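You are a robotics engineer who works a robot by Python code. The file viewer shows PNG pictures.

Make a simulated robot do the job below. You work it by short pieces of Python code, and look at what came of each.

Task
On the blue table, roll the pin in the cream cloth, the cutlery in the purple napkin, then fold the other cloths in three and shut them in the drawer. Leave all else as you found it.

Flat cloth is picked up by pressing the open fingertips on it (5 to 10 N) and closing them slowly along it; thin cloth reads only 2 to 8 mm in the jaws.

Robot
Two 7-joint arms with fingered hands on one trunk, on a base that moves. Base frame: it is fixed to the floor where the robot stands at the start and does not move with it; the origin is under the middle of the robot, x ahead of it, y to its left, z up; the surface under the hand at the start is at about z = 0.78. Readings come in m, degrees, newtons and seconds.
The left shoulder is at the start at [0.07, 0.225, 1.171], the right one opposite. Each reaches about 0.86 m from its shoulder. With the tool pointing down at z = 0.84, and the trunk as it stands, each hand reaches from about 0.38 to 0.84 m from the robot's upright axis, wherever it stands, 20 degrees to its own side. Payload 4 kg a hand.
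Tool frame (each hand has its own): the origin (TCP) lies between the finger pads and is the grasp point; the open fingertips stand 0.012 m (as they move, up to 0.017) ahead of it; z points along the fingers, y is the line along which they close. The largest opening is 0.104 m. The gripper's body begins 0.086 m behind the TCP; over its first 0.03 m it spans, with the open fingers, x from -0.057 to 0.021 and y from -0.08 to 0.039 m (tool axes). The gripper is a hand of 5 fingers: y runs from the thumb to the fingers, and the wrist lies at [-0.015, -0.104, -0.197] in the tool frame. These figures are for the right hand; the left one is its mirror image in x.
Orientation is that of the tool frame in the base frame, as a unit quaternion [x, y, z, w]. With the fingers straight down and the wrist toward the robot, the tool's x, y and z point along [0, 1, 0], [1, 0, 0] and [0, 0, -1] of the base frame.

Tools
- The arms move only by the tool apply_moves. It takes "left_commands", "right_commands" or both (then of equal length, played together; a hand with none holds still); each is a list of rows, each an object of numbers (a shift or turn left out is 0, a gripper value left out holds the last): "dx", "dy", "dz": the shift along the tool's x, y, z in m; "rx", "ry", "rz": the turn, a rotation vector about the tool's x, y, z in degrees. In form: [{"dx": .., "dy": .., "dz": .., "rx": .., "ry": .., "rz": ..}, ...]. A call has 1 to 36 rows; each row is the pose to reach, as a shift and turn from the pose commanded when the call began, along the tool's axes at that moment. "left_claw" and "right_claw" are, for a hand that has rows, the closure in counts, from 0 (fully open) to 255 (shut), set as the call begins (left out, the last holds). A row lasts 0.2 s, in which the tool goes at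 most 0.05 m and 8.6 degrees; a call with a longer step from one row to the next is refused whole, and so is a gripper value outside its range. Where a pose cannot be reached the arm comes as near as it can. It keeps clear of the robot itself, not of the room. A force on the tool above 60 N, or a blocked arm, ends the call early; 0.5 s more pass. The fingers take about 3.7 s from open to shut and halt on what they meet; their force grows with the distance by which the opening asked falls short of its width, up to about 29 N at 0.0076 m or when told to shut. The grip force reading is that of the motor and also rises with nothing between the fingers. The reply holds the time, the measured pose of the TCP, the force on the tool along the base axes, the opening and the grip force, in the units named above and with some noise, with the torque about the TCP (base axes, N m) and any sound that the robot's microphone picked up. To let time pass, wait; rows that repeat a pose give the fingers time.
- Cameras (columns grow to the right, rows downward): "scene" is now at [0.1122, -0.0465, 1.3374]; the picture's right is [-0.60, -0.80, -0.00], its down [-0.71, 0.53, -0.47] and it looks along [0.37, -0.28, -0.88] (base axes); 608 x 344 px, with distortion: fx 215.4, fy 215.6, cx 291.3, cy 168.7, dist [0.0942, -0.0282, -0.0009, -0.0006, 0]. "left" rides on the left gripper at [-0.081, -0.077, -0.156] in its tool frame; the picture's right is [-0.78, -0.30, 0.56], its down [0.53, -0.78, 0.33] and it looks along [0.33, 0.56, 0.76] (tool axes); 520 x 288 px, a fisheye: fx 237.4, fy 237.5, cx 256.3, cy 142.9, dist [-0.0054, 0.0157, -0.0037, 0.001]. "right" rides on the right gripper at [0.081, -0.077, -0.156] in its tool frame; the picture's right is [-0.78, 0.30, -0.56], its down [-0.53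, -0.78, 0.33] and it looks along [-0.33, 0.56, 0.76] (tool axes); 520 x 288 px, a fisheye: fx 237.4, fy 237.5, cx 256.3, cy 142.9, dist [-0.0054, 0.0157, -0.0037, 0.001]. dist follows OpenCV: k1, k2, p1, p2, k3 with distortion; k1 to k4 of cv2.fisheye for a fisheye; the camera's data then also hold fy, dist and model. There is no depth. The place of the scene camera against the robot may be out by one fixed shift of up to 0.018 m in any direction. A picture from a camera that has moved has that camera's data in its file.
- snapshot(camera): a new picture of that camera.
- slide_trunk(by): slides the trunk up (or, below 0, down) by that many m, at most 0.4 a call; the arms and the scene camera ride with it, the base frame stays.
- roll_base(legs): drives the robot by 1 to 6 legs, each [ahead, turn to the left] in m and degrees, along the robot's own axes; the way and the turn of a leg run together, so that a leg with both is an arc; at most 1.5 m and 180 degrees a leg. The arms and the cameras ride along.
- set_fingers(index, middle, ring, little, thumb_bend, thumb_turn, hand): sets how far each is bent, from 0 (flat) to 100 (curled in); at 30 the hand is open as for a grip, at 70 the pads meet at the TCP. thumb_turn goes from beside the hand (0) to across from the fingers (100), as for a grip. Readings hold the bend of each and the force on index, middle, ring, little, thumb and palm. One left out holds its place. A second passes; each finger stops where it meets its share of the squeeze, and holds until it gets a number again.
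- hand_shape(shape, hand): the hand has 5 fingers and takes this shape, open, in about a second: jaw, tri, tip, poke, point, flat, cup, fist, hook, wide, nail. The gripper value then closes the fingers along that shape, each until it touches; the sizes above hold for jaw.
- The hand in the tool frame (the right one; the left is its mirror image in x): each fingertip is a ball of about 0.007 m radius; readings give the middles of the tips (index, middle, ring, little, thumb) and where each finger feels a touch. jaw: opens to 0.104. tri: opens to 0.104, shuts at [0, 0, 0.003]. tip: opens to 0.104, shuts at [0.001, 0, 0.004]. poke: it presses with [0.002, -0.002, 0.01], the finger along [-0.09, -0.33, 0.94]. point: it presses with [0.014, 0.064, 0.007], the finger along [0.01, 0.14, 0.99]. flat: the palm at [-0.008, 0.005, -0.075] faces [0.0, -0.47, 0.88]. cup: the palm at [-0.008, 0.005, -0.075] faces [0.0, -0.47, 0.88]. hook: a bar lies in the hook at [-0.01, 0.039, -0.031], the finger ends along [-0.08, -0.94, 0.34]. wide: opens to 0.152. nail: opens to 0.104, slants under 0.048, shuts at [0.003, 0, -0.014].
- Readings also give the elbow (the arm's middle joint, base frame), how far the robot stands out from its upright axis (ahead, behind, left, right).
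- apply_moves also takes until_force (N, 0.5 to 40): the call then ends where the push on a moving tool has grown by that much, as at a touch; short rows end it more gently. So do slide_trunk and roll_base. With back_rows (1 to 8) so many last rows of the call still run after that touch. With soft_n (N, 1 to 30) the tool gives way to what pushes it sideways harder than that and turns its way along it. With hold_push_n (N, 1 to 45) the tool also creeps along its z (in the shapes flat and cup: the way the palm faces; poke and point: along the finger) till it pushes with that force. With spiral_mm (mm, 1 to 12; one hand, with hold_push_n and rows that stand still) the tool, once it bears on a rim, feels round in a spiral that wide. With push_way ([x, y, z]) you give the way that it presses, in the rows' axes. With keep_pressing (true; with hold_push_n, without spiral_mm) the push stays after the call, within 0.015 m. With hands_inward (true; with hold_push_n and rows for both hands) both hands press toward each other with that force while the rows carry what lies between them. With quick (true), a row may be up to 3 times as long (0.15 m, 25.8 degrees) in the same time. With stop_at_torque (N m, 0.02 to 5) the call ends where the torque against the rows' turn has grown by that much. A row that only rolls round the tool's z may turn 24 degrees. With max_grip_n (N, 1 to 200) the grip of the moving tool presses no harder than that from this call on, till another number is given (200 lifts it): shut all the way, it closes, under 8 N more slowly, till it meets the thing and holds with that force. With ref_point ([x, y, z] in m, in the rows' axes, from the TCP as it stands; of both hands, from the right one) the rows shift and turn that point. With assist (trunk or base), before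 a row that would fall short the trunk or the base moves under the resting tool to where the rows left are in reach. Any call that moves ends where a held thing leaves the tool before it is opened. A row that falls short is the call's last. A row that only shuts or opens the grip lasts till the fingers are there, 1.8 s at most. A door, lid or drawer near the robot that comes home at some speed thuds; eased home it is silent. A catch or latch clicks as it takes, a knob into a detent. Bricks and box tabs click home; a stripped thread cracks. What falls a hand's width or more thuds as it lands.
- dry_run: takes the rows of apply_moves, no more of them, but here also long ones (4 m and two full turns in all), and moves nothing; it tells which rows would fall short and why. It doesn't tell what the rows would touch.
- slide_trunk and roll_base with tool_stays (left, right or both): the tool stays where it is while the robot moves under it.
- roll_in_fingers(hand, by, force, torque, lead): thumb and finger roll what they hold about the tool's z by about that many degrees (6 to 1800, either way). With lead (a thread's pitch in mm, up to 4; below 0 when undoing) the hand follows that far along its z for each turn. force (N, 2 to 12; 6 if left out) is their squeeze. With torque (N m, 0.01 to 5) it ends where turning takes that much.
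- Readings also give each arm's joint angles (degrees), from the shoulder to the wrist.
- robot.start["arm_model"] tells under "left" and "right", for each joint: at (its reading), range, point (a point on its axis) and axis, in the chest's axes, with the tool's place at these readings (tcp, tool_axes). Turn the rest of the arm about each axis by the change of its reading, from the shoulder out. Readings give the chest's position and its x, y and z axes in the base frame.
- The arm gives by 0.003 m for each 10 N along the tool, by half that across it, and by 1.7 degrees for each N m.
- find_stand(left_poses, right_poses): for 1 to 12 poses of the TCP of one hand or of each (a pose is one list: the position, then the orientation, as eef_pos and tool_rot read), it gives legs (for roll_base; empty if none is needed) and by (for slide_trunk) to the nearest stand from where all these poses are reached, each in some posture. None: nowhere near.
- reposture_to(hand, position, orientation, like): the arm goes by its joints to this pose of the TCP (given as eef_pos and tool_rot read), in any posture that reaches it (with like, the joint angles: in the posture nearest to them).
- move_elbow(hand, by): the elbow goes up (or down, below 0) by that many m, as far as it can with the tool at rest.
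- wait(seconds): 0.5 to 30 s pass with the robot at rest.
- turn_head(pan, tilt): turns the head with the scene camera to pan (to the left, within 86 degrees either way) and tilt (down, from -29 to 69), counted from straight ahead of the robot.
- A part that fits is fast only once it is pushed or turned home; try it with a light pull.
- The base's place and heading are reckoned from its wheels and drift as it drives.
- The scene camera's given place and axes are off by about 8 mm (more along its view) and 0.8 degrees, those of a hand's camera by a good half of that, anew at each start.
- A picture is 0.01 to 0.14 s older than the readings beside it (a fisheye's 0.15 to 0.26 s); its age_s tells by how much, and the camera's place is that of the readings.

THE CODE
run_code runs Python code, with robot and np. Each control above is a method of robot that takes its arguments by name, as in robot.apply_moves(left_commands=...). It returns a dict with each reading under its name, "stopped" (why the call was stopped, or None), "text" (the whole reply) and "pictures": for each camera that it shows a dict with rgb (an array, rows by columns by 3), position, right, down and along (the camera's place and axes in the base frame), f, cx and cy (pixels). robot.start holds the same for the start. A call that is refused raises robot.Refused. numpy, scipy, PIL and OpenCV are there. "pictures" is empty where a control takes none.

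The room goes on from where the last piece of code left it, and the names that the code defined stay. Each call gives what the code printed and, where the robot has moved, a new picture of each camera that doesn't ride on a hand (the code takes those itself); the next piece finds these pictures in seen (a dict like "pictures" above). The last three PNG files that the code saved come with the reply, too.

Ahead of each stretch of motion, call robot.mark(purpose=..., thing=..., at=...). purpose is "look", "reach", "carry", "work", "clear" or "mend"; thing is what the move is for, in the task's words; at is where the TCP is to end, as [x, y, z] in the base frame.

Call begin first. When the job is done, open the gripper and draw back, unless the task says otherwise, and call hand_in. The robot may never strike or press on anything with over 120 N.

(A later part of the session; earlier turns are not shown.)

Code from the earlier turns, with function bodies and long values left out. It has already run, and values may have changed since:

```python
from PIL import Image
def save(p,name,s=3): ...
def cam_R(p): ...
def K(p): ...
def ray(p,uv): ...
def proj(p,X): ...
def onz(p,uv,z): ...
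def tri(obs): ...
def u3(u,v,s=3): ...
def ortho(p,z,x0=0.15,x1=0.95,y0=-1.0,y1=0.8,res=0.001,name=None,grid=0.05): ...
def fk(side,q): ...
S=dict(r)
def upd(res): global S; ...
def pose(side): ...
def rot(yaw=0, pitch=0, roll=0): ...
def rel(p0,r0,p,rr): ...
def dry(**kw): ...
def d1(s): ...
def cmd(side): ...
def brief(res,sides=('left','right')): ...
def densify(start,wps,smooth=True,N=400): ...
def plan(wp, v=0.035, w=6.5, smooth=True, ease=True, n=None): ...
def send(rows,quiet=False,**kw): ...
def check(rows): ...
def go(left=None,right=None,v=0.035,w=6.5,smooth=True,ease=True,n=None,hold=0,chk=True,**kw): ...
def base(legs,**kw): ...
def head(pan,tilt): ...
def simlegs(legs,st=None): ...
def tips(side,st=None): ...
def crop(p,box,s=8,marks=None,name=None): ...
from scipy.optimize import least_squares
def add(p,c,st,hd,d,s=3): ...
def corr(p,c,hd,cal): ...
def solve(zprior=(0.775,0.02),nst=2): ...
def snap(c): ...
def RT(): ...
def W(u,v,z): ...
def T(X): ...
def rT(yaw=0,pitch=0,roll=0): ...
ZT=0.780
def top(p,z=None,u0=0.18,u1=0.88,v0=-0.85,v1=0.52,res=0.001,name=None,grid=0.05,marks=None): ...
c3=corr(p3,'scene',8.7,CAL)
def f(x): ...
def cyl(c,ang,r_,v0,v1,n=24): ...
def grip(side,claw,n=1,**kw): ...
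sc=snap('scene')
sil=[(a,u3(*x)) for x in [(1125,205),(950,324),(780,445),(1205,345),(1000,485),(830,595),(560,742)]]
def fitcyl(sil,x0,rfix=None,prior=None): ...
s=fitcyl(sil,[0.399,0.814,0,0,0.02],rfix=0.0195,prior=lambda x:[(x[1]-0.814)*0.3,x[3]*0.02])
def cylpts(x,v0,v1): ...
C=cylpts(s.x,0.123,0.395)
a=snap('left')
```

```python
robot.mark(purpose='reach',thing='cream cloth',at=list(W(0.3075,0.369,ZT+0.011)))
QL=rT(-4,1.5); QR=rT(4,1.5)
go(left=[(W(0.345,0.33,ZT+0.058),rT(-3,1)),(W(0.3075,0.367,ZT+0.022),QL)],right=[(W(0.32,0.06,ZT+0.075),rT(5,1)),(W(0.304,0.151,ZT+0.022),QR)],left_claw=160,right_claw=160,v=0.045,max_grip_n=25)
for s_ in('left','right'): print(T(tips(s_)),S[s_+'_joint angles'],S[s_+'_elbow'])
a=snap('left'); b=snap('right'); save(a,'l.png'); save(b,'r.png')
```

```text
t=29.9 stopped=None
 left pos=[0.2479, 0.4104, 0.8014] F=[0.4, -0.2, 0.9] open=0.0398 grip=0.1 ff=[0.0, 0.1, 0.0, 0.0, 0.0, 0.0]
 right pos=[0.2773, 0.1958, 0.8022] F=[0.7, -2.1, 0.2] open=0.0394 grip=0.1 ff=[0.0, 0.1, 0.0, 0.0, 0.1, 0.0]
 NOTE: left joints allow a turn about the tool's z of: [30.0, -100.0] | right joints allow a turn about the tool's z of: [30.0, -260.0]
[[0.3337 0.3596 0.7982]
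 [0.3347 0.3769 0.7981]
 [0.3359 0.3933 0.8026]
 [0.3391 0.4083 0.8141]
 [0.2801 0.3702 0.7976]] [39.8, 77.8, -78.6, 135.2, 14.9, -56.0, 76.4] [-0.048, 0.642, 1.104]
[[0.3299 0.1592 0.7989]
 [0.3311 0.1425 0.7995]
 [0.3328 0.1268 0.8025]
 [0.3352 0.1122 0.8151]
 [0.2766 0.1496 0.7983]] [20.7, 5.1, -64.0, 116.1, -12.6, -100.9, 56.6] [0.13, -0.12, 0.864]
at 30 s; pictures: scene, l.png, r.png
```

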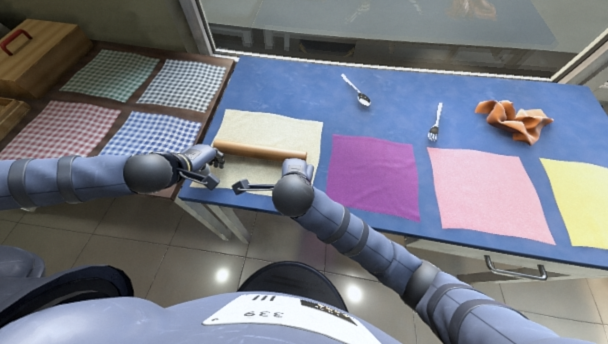

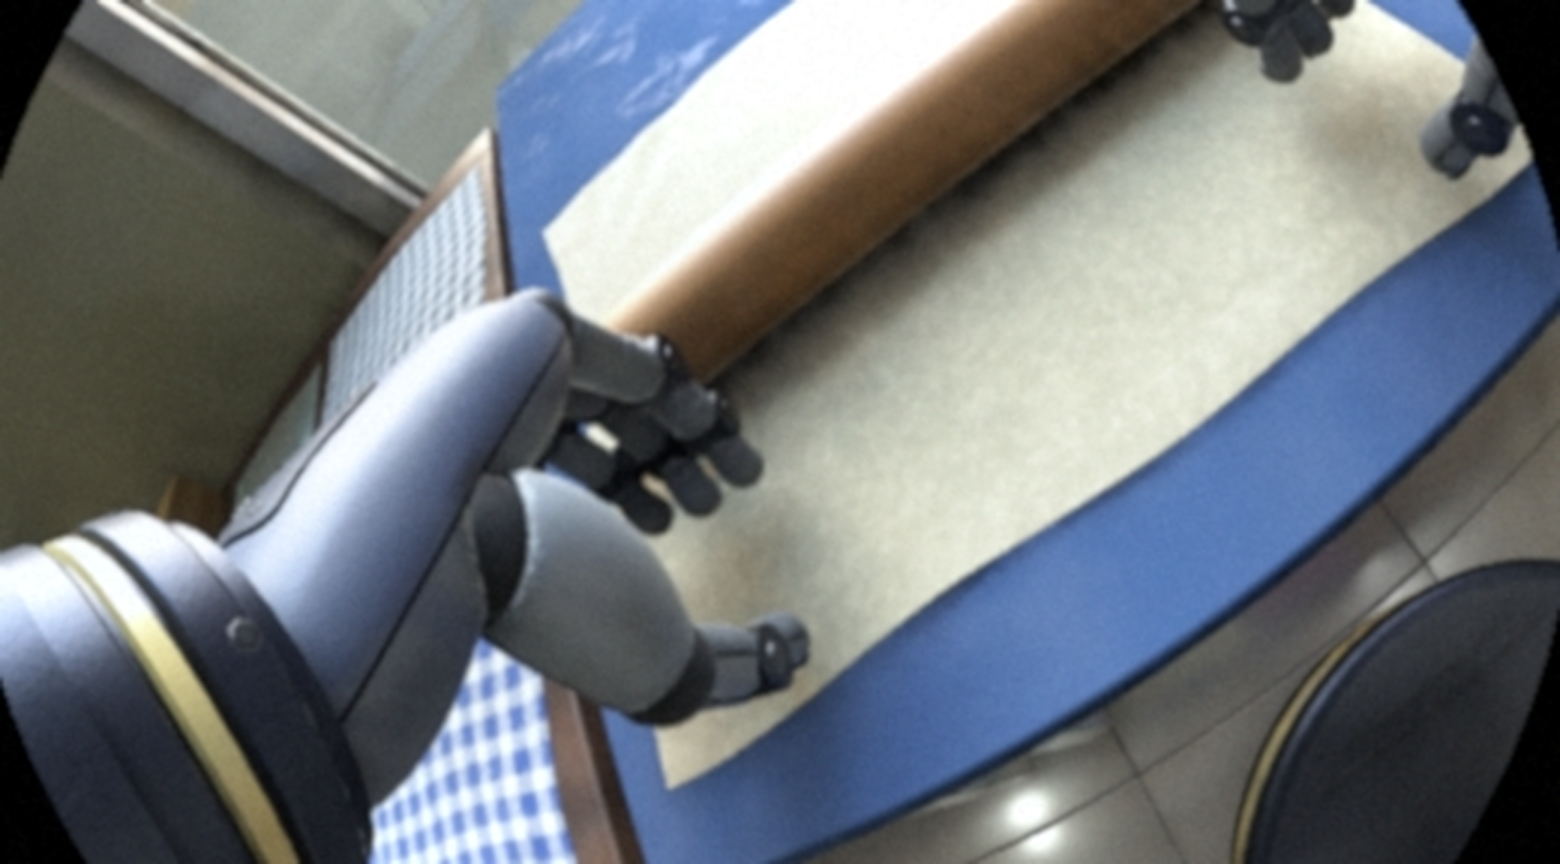

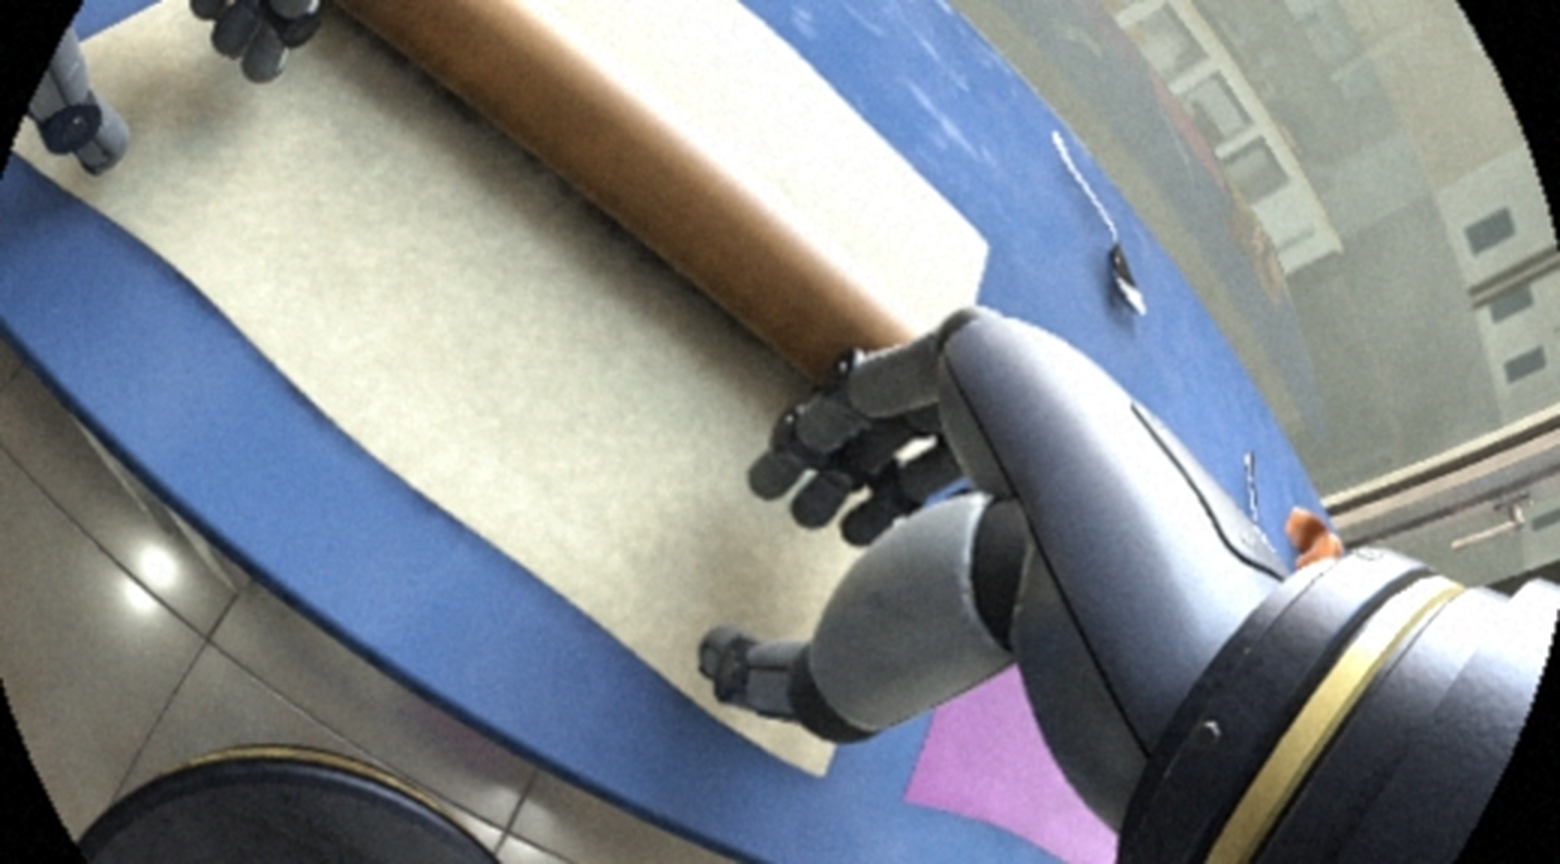

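```python
r=upd(robot.move_elbow(hand='right',by=0.14)); print(S['right_joint angles'],S['right_elbow'])
rows={'left':[(W(0.3075,0.367,ZT+z),QL) for z in (0.016,0.013)],'right':[(W(0.304,0.151,ZT+z),QR) for z in (0.016,0.013)]}
send(rows)
send({s_:[cmd(s_)]*6 for s_ in('left','right')},hold_push_n=6)
for s_ in('left','right'): print(T(tips(s_)))
```

```text
[60.8, 11.4, -99.2, 116.0, 20.0, -97.7, 99.8] [0.292, -0.13, 1.008]
t=32.3 stopped=None
 left pos=[0.2484, 0.4099, 0.7929] F=[-1.4, 0.9, 3.1] open=0.0400 grip=0.0 ff=[0.0, 0.1, 0.1, 0.0, 0.0, 0.1]
 right pos=[0.2776, 0.1949, 0.7933] F=[0.2, -0.6, 1.1] open=0.0394 grip=0.1 ff=[0.0, 0.0, 0.0, 0.1, 0.1, 0.0]
 NOTE: left joints allow a turn about the tool's z of: [30.0, -100.0] | right joints allow a turn about the tool's z of: [70.0, -80.0]
t=33.8 stopped=None
 left pos=[0.2488, 0.4099, 0.7933] F=[-0.5, 1.9, 6.5] open=0.0389 grip=0.1 ff=[0.0, 0.1, 0.0, 0.0, 0.0, 0.0]
 right pos=[0.2775, 0.1957, 0.793] F=[0.3, -1.3, 5.0] open=0.0378 grip=0.0 ff=[0.0, 0.0, 0.1, 0.1, 0.2, 0.0]
 NOTE: left joints allow a turn about the tool's z of: [30.0, -100.0] | right joints allow a turn about the tool's z of: [70.0, -80.0]
[[0.3345 0.359  0.7899]
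 [0.3355 0.3763 0.7899]
 [0.3367 0.3926 0.7944]
 [0.34   0.4076 0.8059]
 [0.2816 0.3702 0.7893]]
[[0.3302 0.1588 0.7897]
 [0.3312 0.1422 0.7902]
 [0.3327 0.1264 0.7931]
 [0.335  0.1118 0.8056]
 [0.2772 0.1489 0.7895]]
at 34 s; pictures: scene
```

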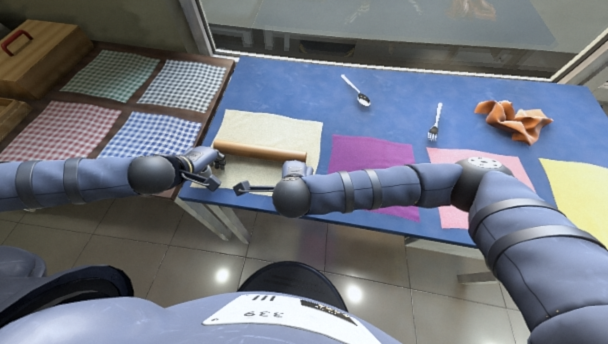

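```python
def pinch(sides,slide=0.019,push=6,nrow=7,extra=3,**kw):
    rows={}
    for s_ in sides:
        p,q=cmd(s_); d=q.apply([0,1,0]); d[2]=0; d/=np.linalg.norm(d)
        rows[s_]=[(p+d*slide*min(1,(i+1)/nrow),q) for i in range(nrow+extra)]
    return send(rows,hold_push_n=push,**{s_+'_claw':255 for s_ in sides},**kw)
robot.mark(purpose='work',thing='cream cloth',at=list(W(0.326,0.367,ZT+0.013)))
pinch(['left','right'],max_grip_n=25)
for s_ in('left','right'): print(T(tips(s_)))
a=snap('left'); b=snap('right'); save(a,'l.png'); save(b,'r.png')
```

```text
t=36.3 stopped=None
 left pos=[0.2679, 0.4097, 0.7934] F=[-1.4, -1.3, 5.9] open=0.0000 grip=24.9 ff=[0.0, 0.1, 0.0, 0.1, 0.0, 0.0]
 right pos=[0.2969, 0.1999, 0.7938] F=[-0.6, -0.5, 4.8] open=0.0000 grip=24.8 ff=[0.1, 0.1, 0.0, 0.0, 0.0, 0.0]
 NOTE: left joints allow a turn about the tool's z of: [30.0, -100.0] | right joints allow a turn about the tool's z of: [80.0, -80.0]
[[0.3299 0.3573 0.7883]
 [0.3291 0.3771 0.7884]
 [0.3285 0.3919 0.7924]
 [0.3314 0.4071 0.805 ]
 [0.3204 0.3663 0.789 ]]
[[0.3262 0.1585 0.7898]
 [0.3284 0.147  0.789 ]
 [0.3267 0.1254 0.7927]
 [0.3278 0.111  0.8055]
 [0.3135 0.1523 0.79  ]]
at 36 s; pictures: scene, l.png, r.png
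```

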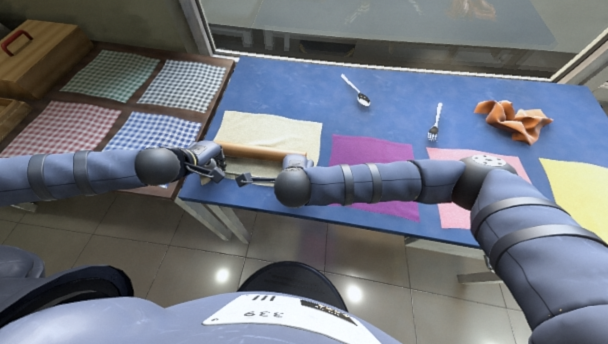

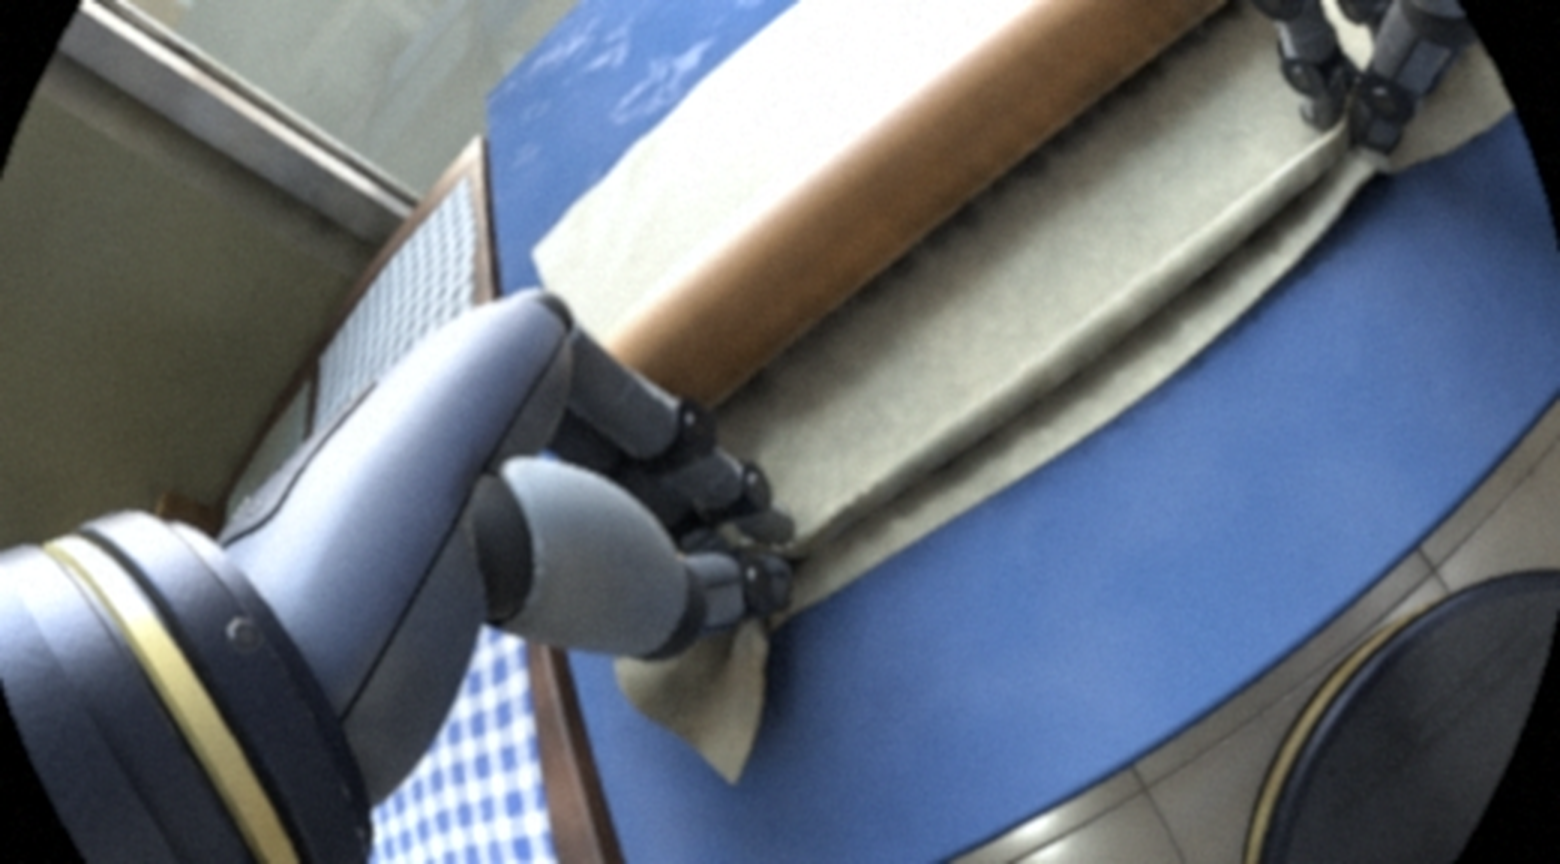

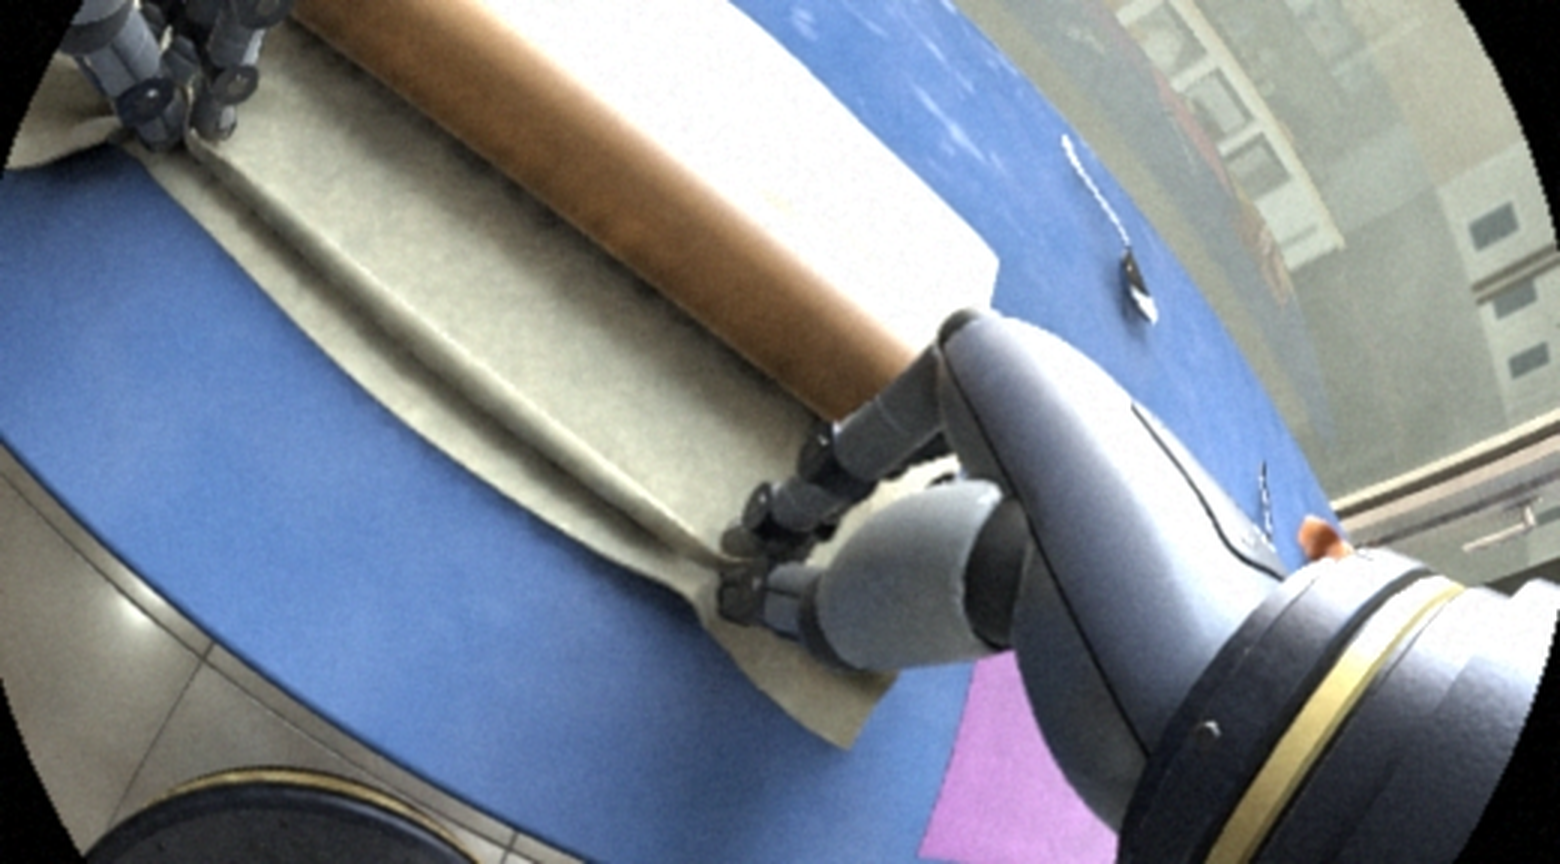

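```python
def tipP(u,v,z,q,off=0.010): return (W(u,v,z)-q.apply([0,0,off]),q)
ZC=0.7815
def two(path,vL,vR,yaw=4): return dict(left=[tipP(u,vL,ZC+h,rT(-yaw,pt)) for u,h,pt in path],right=[tipP(u-0.002,vR,ZC+h,rT(yaw,pt)) for u,h,pt in path])
robot.mark(purpose='work',thing='cream cloth',at=list(W(0.38,0.364,ZT+0.07)))
go(**two([(0.329,0.015,0),(0.337,0.033,-3),(0.356,0.053,-9),(0.378,0.060,-16)],0.364,0.153),v=0.014)
a=snap('left'); b=snap('right'); save(a,'l.png'); save(b,'r.png')
print(S['left_elbow'],S['right_elbow'])
```

```text
t=38.5 stopped=None
 left pos=[0.3215, 0.4183, 0.8501] F=[-0.1, -1.8, -0.5] open=0.0000 grip=25.7 ff=[0.1, 0.1, 0.0, 0.1, 0.0, 0.1]
 right pos=[0.3513, 0.209, 0.8494] F=[-0.6, -0.5, 0.0] open=0.0000 grip=25.2 ff=[0.1, 0.0, 0.0, 0.0, 0.1, 0.0]
 NOTE: left joints allow a turn about the tool's z of: [200.0, -130.0] | right joints allow a turn about the tool's z of: [100.0, -160.0]
[0.035, 0.625, 1.091] [0.311, -0.125, 1.047]
at 39 s; pictures: scene, l.png, r.png
```

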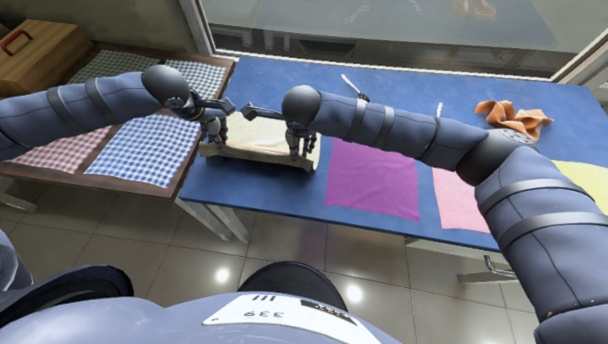

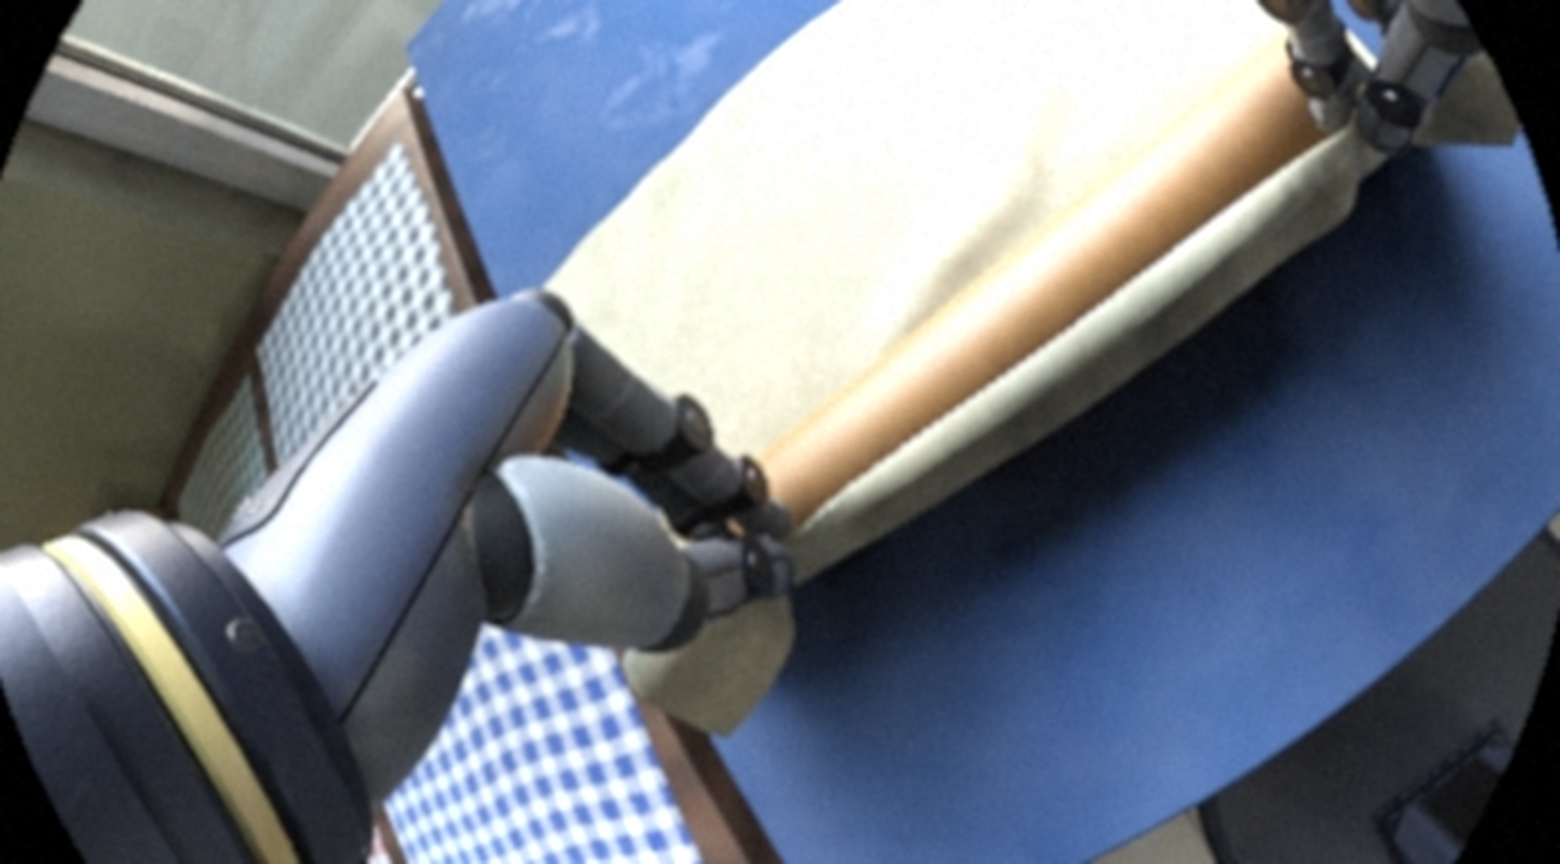

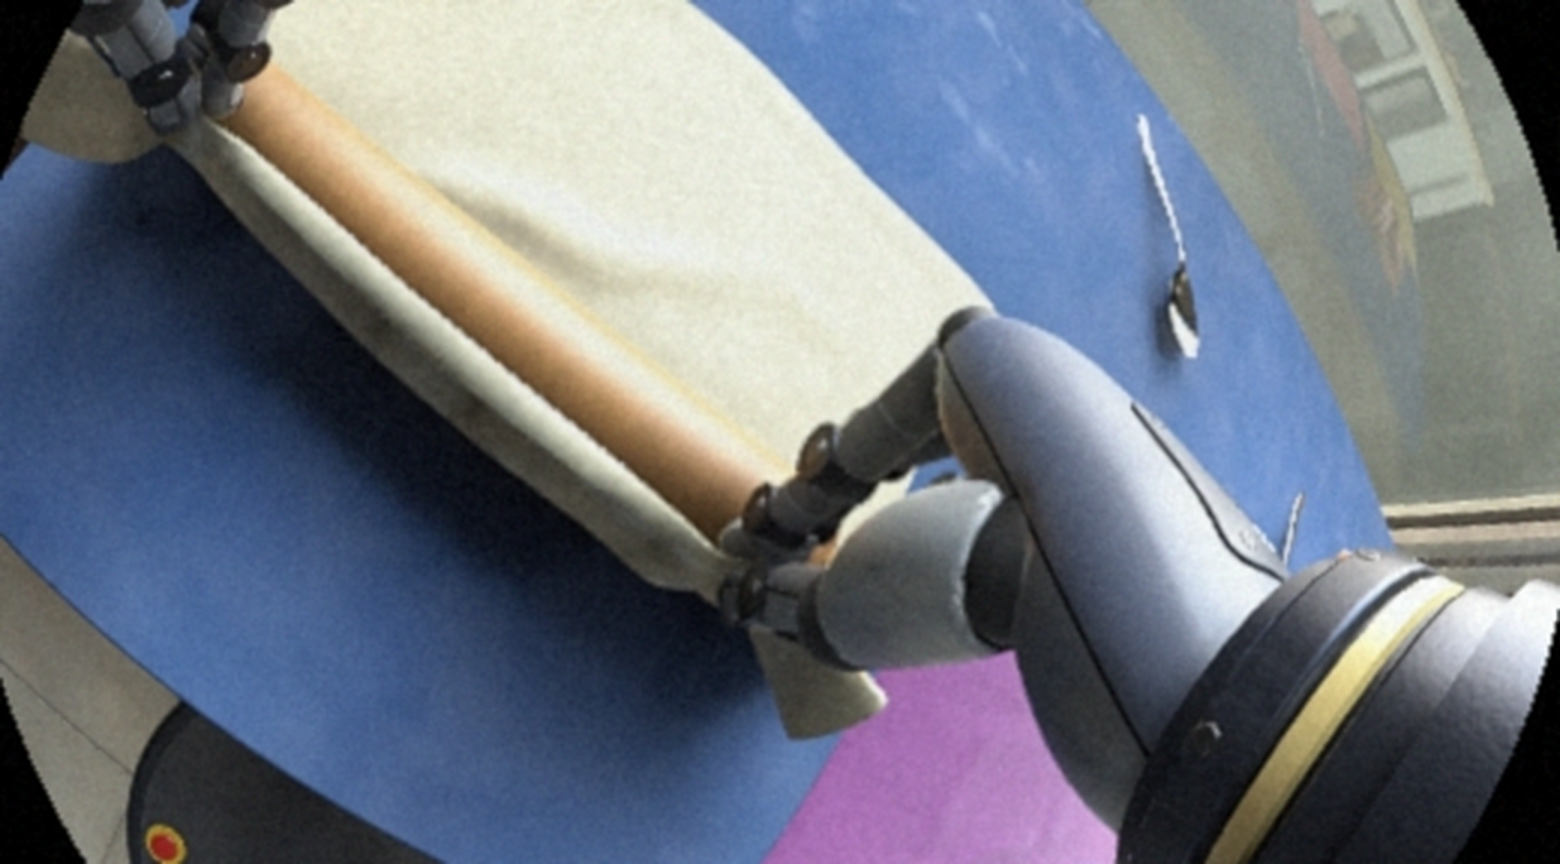

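```python
def pin_u(obs,r_=0.0195,far=True):
    # axis position from outline rays, pin lying on the cloth
    out=[]
    for p,uv in obs:
        d=T(ray(p,uv)[0]); o=T(p['position']); n=np.array([d[0],d[2]]); L=np.linalg.norm(n); n/=L
        zc=ZC+r_; t=(zc-o[2])/n[1]; u=o[0]+t*n[0]; u+=(-1 if far else 1)*r_/abs(n[1])
        out.append((u,o[1]+d[1]*t/L))
    return np.array(out)
print(pin_u([(b,u3(275,60)),(b,u3(500,250)),(b,u3(770,455)),(a,u3(770,450)),(a,u3(1000,260)),(a,u3(1280,40))]))
sc=snap('scene'); crop(sc,(180,90,340,200),8,None,'c.png');
```

```text
[[0.399  0.3779]
 [0.3975 0.2668]
 [0.4005 0.1511]
 [0.3963 0.3608]
 [0.3998 0.2606]
 [0.4005 0.126 ]]
at 39 s; pictures: c.png
```

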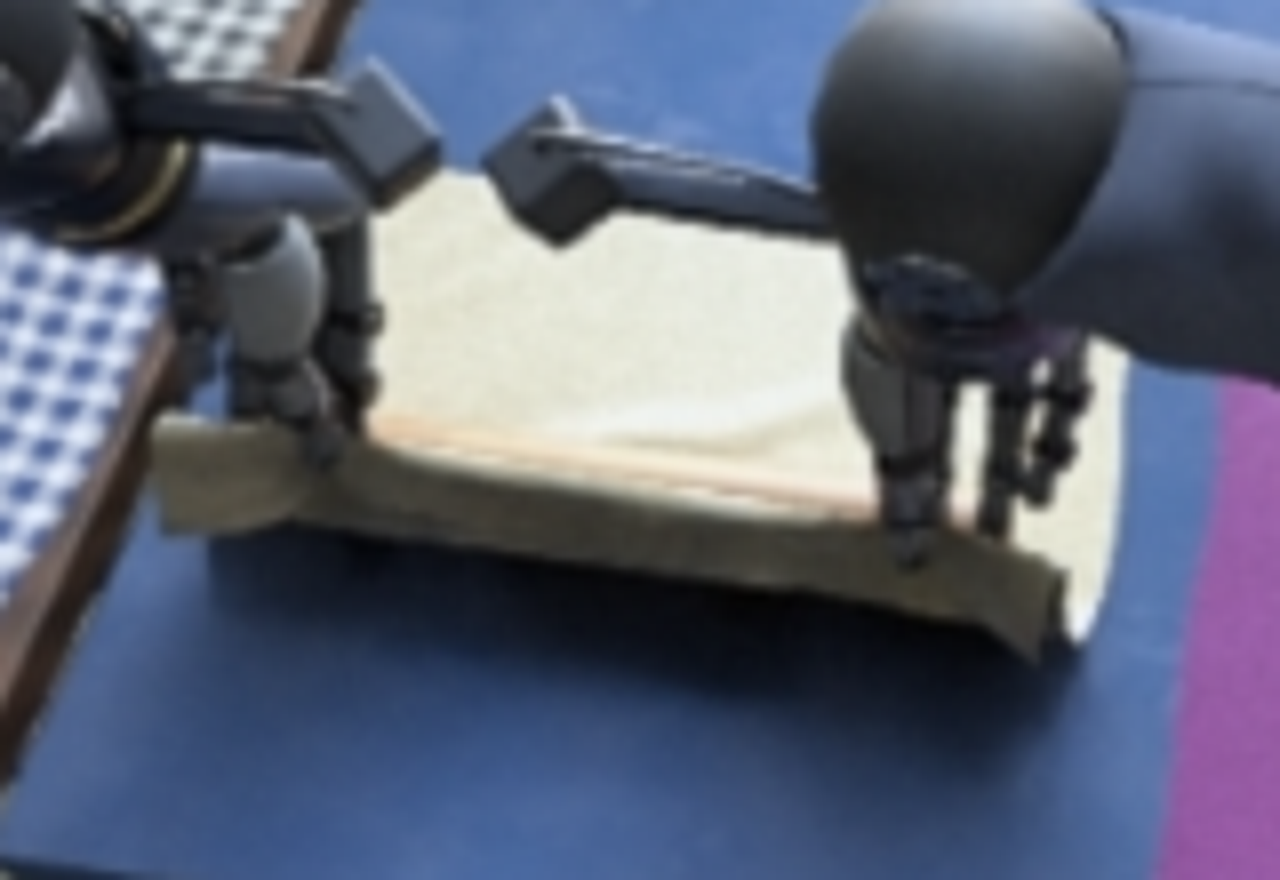

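```python
robot.mark(purpose='work',thing='cream cloth',at=list(W(0.435,0.364,ZT+0.05)))
go(**two([(0.400,0.064,-23),(0.420,0.054,-30),(0.430,0.040,-35)],0.364,0.153),v=0.012)
a=snap('left'); b=snap('right'); save(a,'l.png'); save(b,'r.png')
sc=snap('scene'); crop(sc,(180,90,340,200),8,None,'c.png');
```

```text
t=41.0 stopped=None
 left pos=[0.3759, 0.4271, 0.829] F=[0.9, -1.1, 0.0] open=0.0000 grip=24.4 ff=[0.1, 0.0, 0.0, 0.1, 0.0, 0.1]
 right pos=[0.4061, 0.2177, 0.829] F=[1.3, -1.6, 5.4] open=0.0000 grip=24.6 ff=[0.0, 0.0, 0.1, 0.0, 0.0, 0.0]
 NOTE: left joints allow a turn about the tool's z of: [100.0, -120.0] | right joints allow a turn about the tool's z of: [50.0, -90.0]
at 41 s; pictures: scene, l.png, r.png, c.png
```

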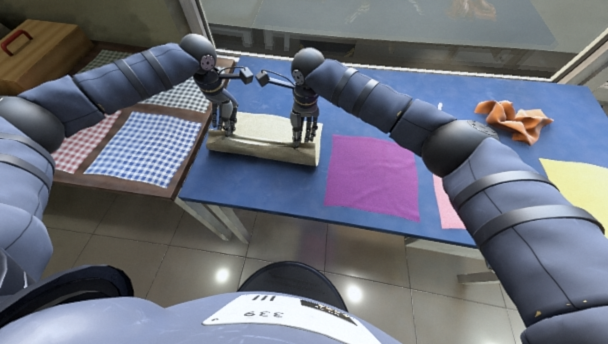

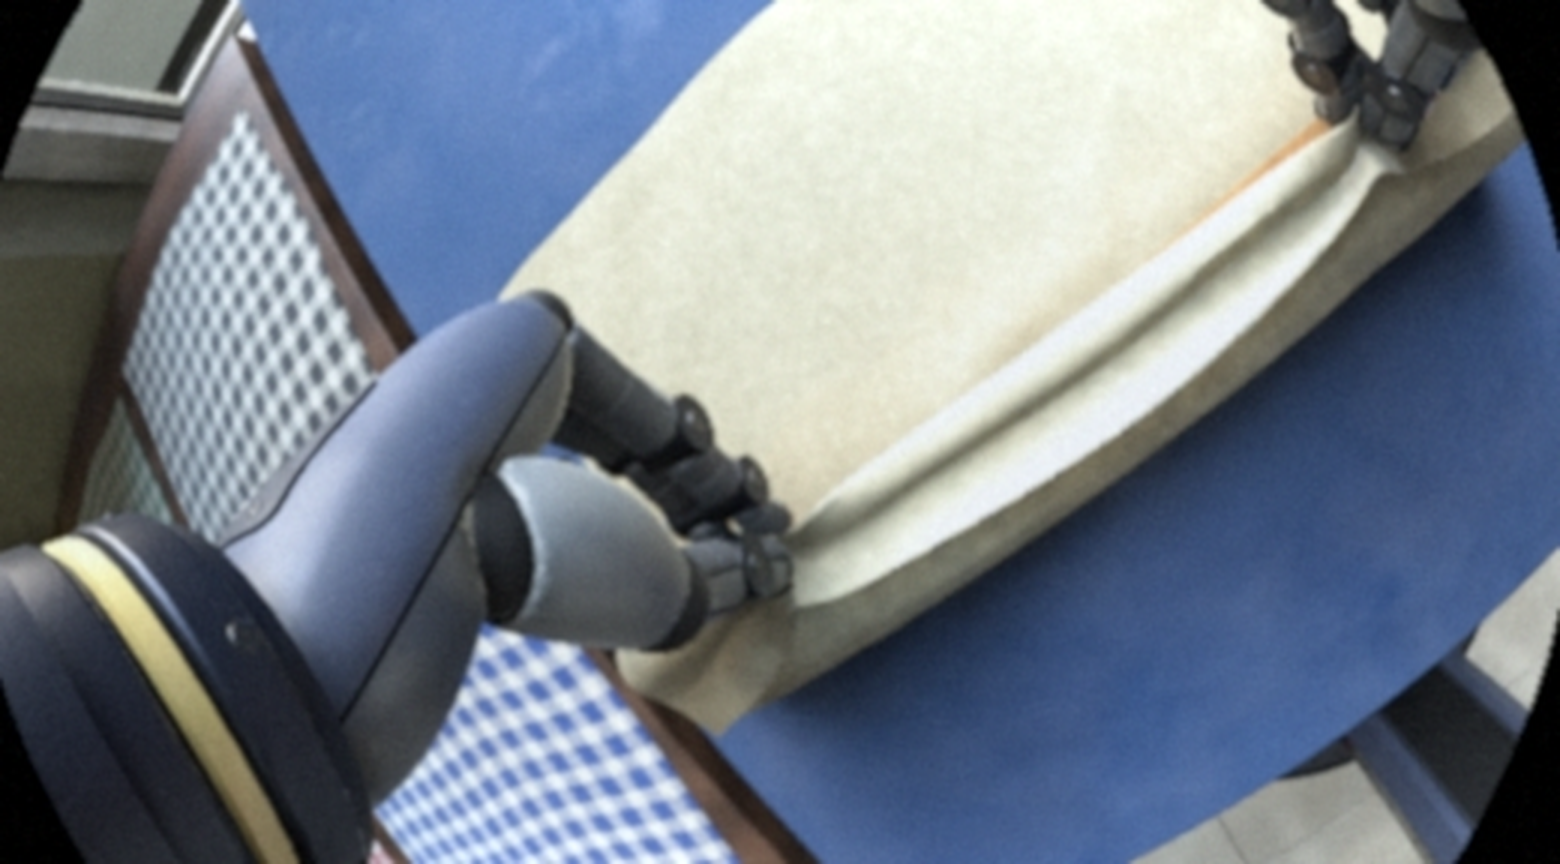

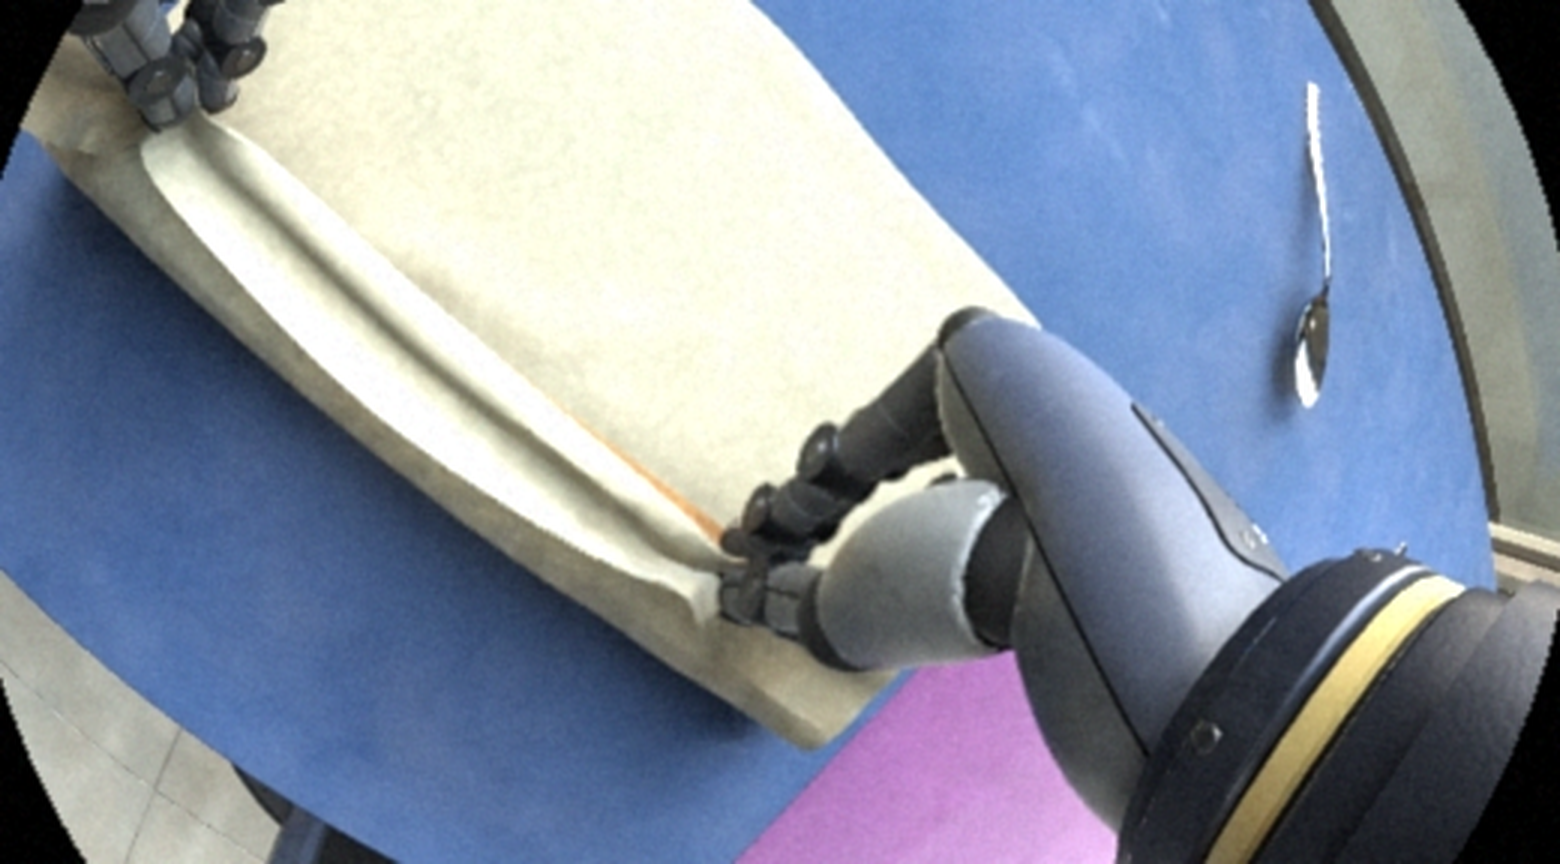

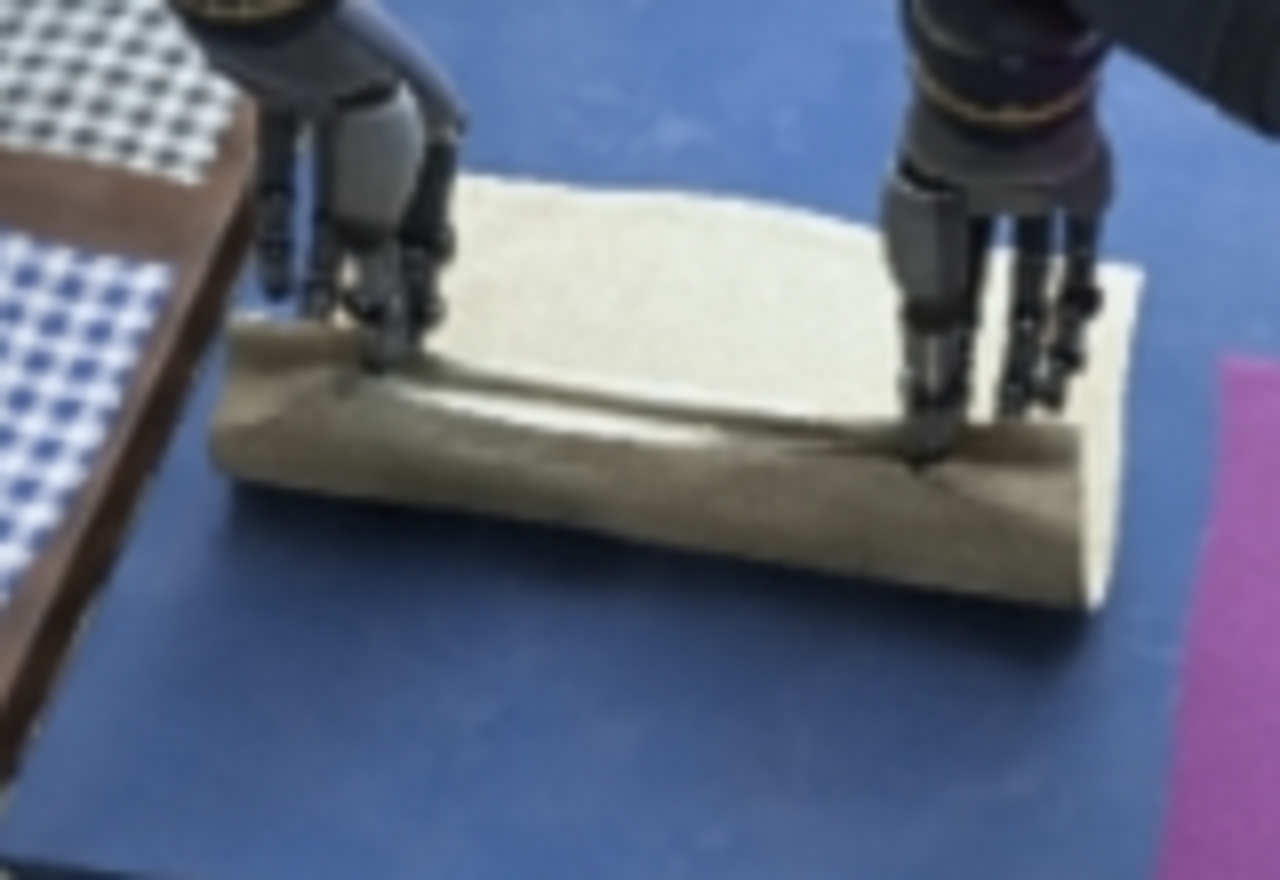

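```python
print(pin_u([(b,u3(640,465)),(b,u3(720,528)),(a,u3(1250,182)),(a,u3(1320,120))]))
print('rear',pin_u([(b,u3(100,210)),(b,u3(400,470)),(b,u3(700,690)),(a,u3(800,692)),(a,u3(1100,490)),(a,u3(1450,205))],r_=0.022,far=False))
kw=dict(u0=0.30,u1=0.64,v0=0.03,v1=0.48,res=0.0006,grid=0.02)
Image.fromarray(np.hstack([top(a,**kw),top(b,**kw)])).save('t.png')
for s_ in('left','right'): print(T(tips(s_)))
```

```text
[[0.4126 0.1921]
 [0.4117 0.1603]
 [0.4114 0.1897]
 [0.4123 0.1566]]
rear [[0.4112 0.3778]
 [0.412  0.2477]
 [0.4073 0.1313]
 [0.4084 0.3929]
 [0.4114 0.2794]
 [0.4099 0.1323]]
[[0.4376 0.3586 0.8219]
 [0.4355 0.3735 0.8226]
 [0.4369 0.3928 0.8286]
 [0.4468 0.4076 0.8377]
 [0.4296 0.3634 0.8299]]
[[0.4338 0.1594 0.8241]
 [0.4356 0.1479 0.8224]
 [0.4366 0.1265 0.8273]
 [0.4455 0.1125 0.8374]
 [0.4239 0.1533 0.8321]]
at 41 s; pictures: t.png
```

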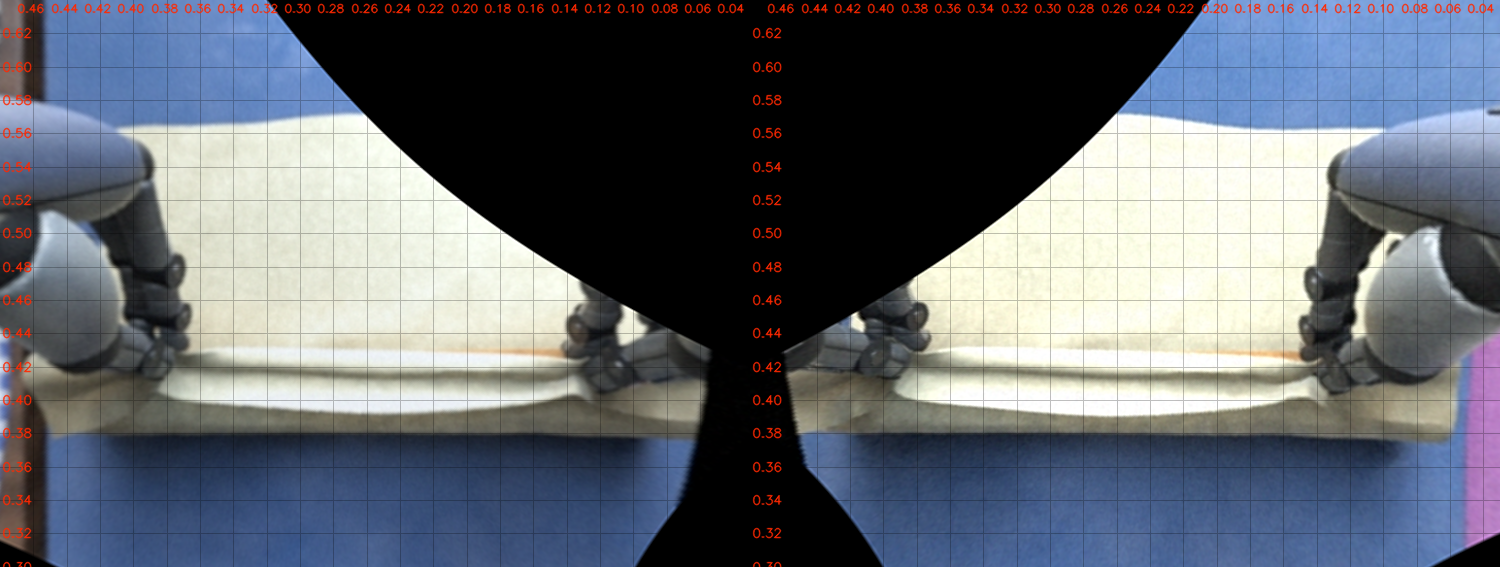

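```python
robot.mark(purpose='clear',thing='cream cloth',at=list(W(0.45,0.364,ZT+0.09)))
rows=plan(two([(0.434,0.040,-35),(0.442,0.041,-35)],0.364,0.153),n=4,ease=False)
rows2=two([(0.446,0.050,-35),(0.449,0.065,-35),(0.45,0.082,-35),(0.45,0.09,-35)],0.364,0.153)
for s_ in rows: rows[s_]+=rows2[s_]
send(rows,left_claw=170,right_claw=170)
a=snap('left'); b=snap('right'); save(a,'l.png'); save(b,'r.png')
sc=snap('scene'); crop(sc,(180,90,340,200),8,None,'c.png');
```

```text
t=43.4 stopped=None
 left pos=[0.3954, 0.4303, 0.8784] F=[-0.1, 0.3, -2.0] open=0.0353 grip=0.0 ff=[0.0, 0.0, 0.0, 0.1, 0.0, 0.0]
 right pos=[0.4247, 0.2208, 0.8779] F=[0.8, -2.2, 0.9] open=0.0365 grip=0.1 ff=[0.0, 0.0, 0.0, 0.0, 0.1, 0.0]
 NOTE: left joints allow a turn about the tool's z of: [90.0, -110.0] | right joints allow a turn about the tool's z of: [50.0, -80.0]
at 43 s; pictures: scene, l.png, r.png, c.png
```

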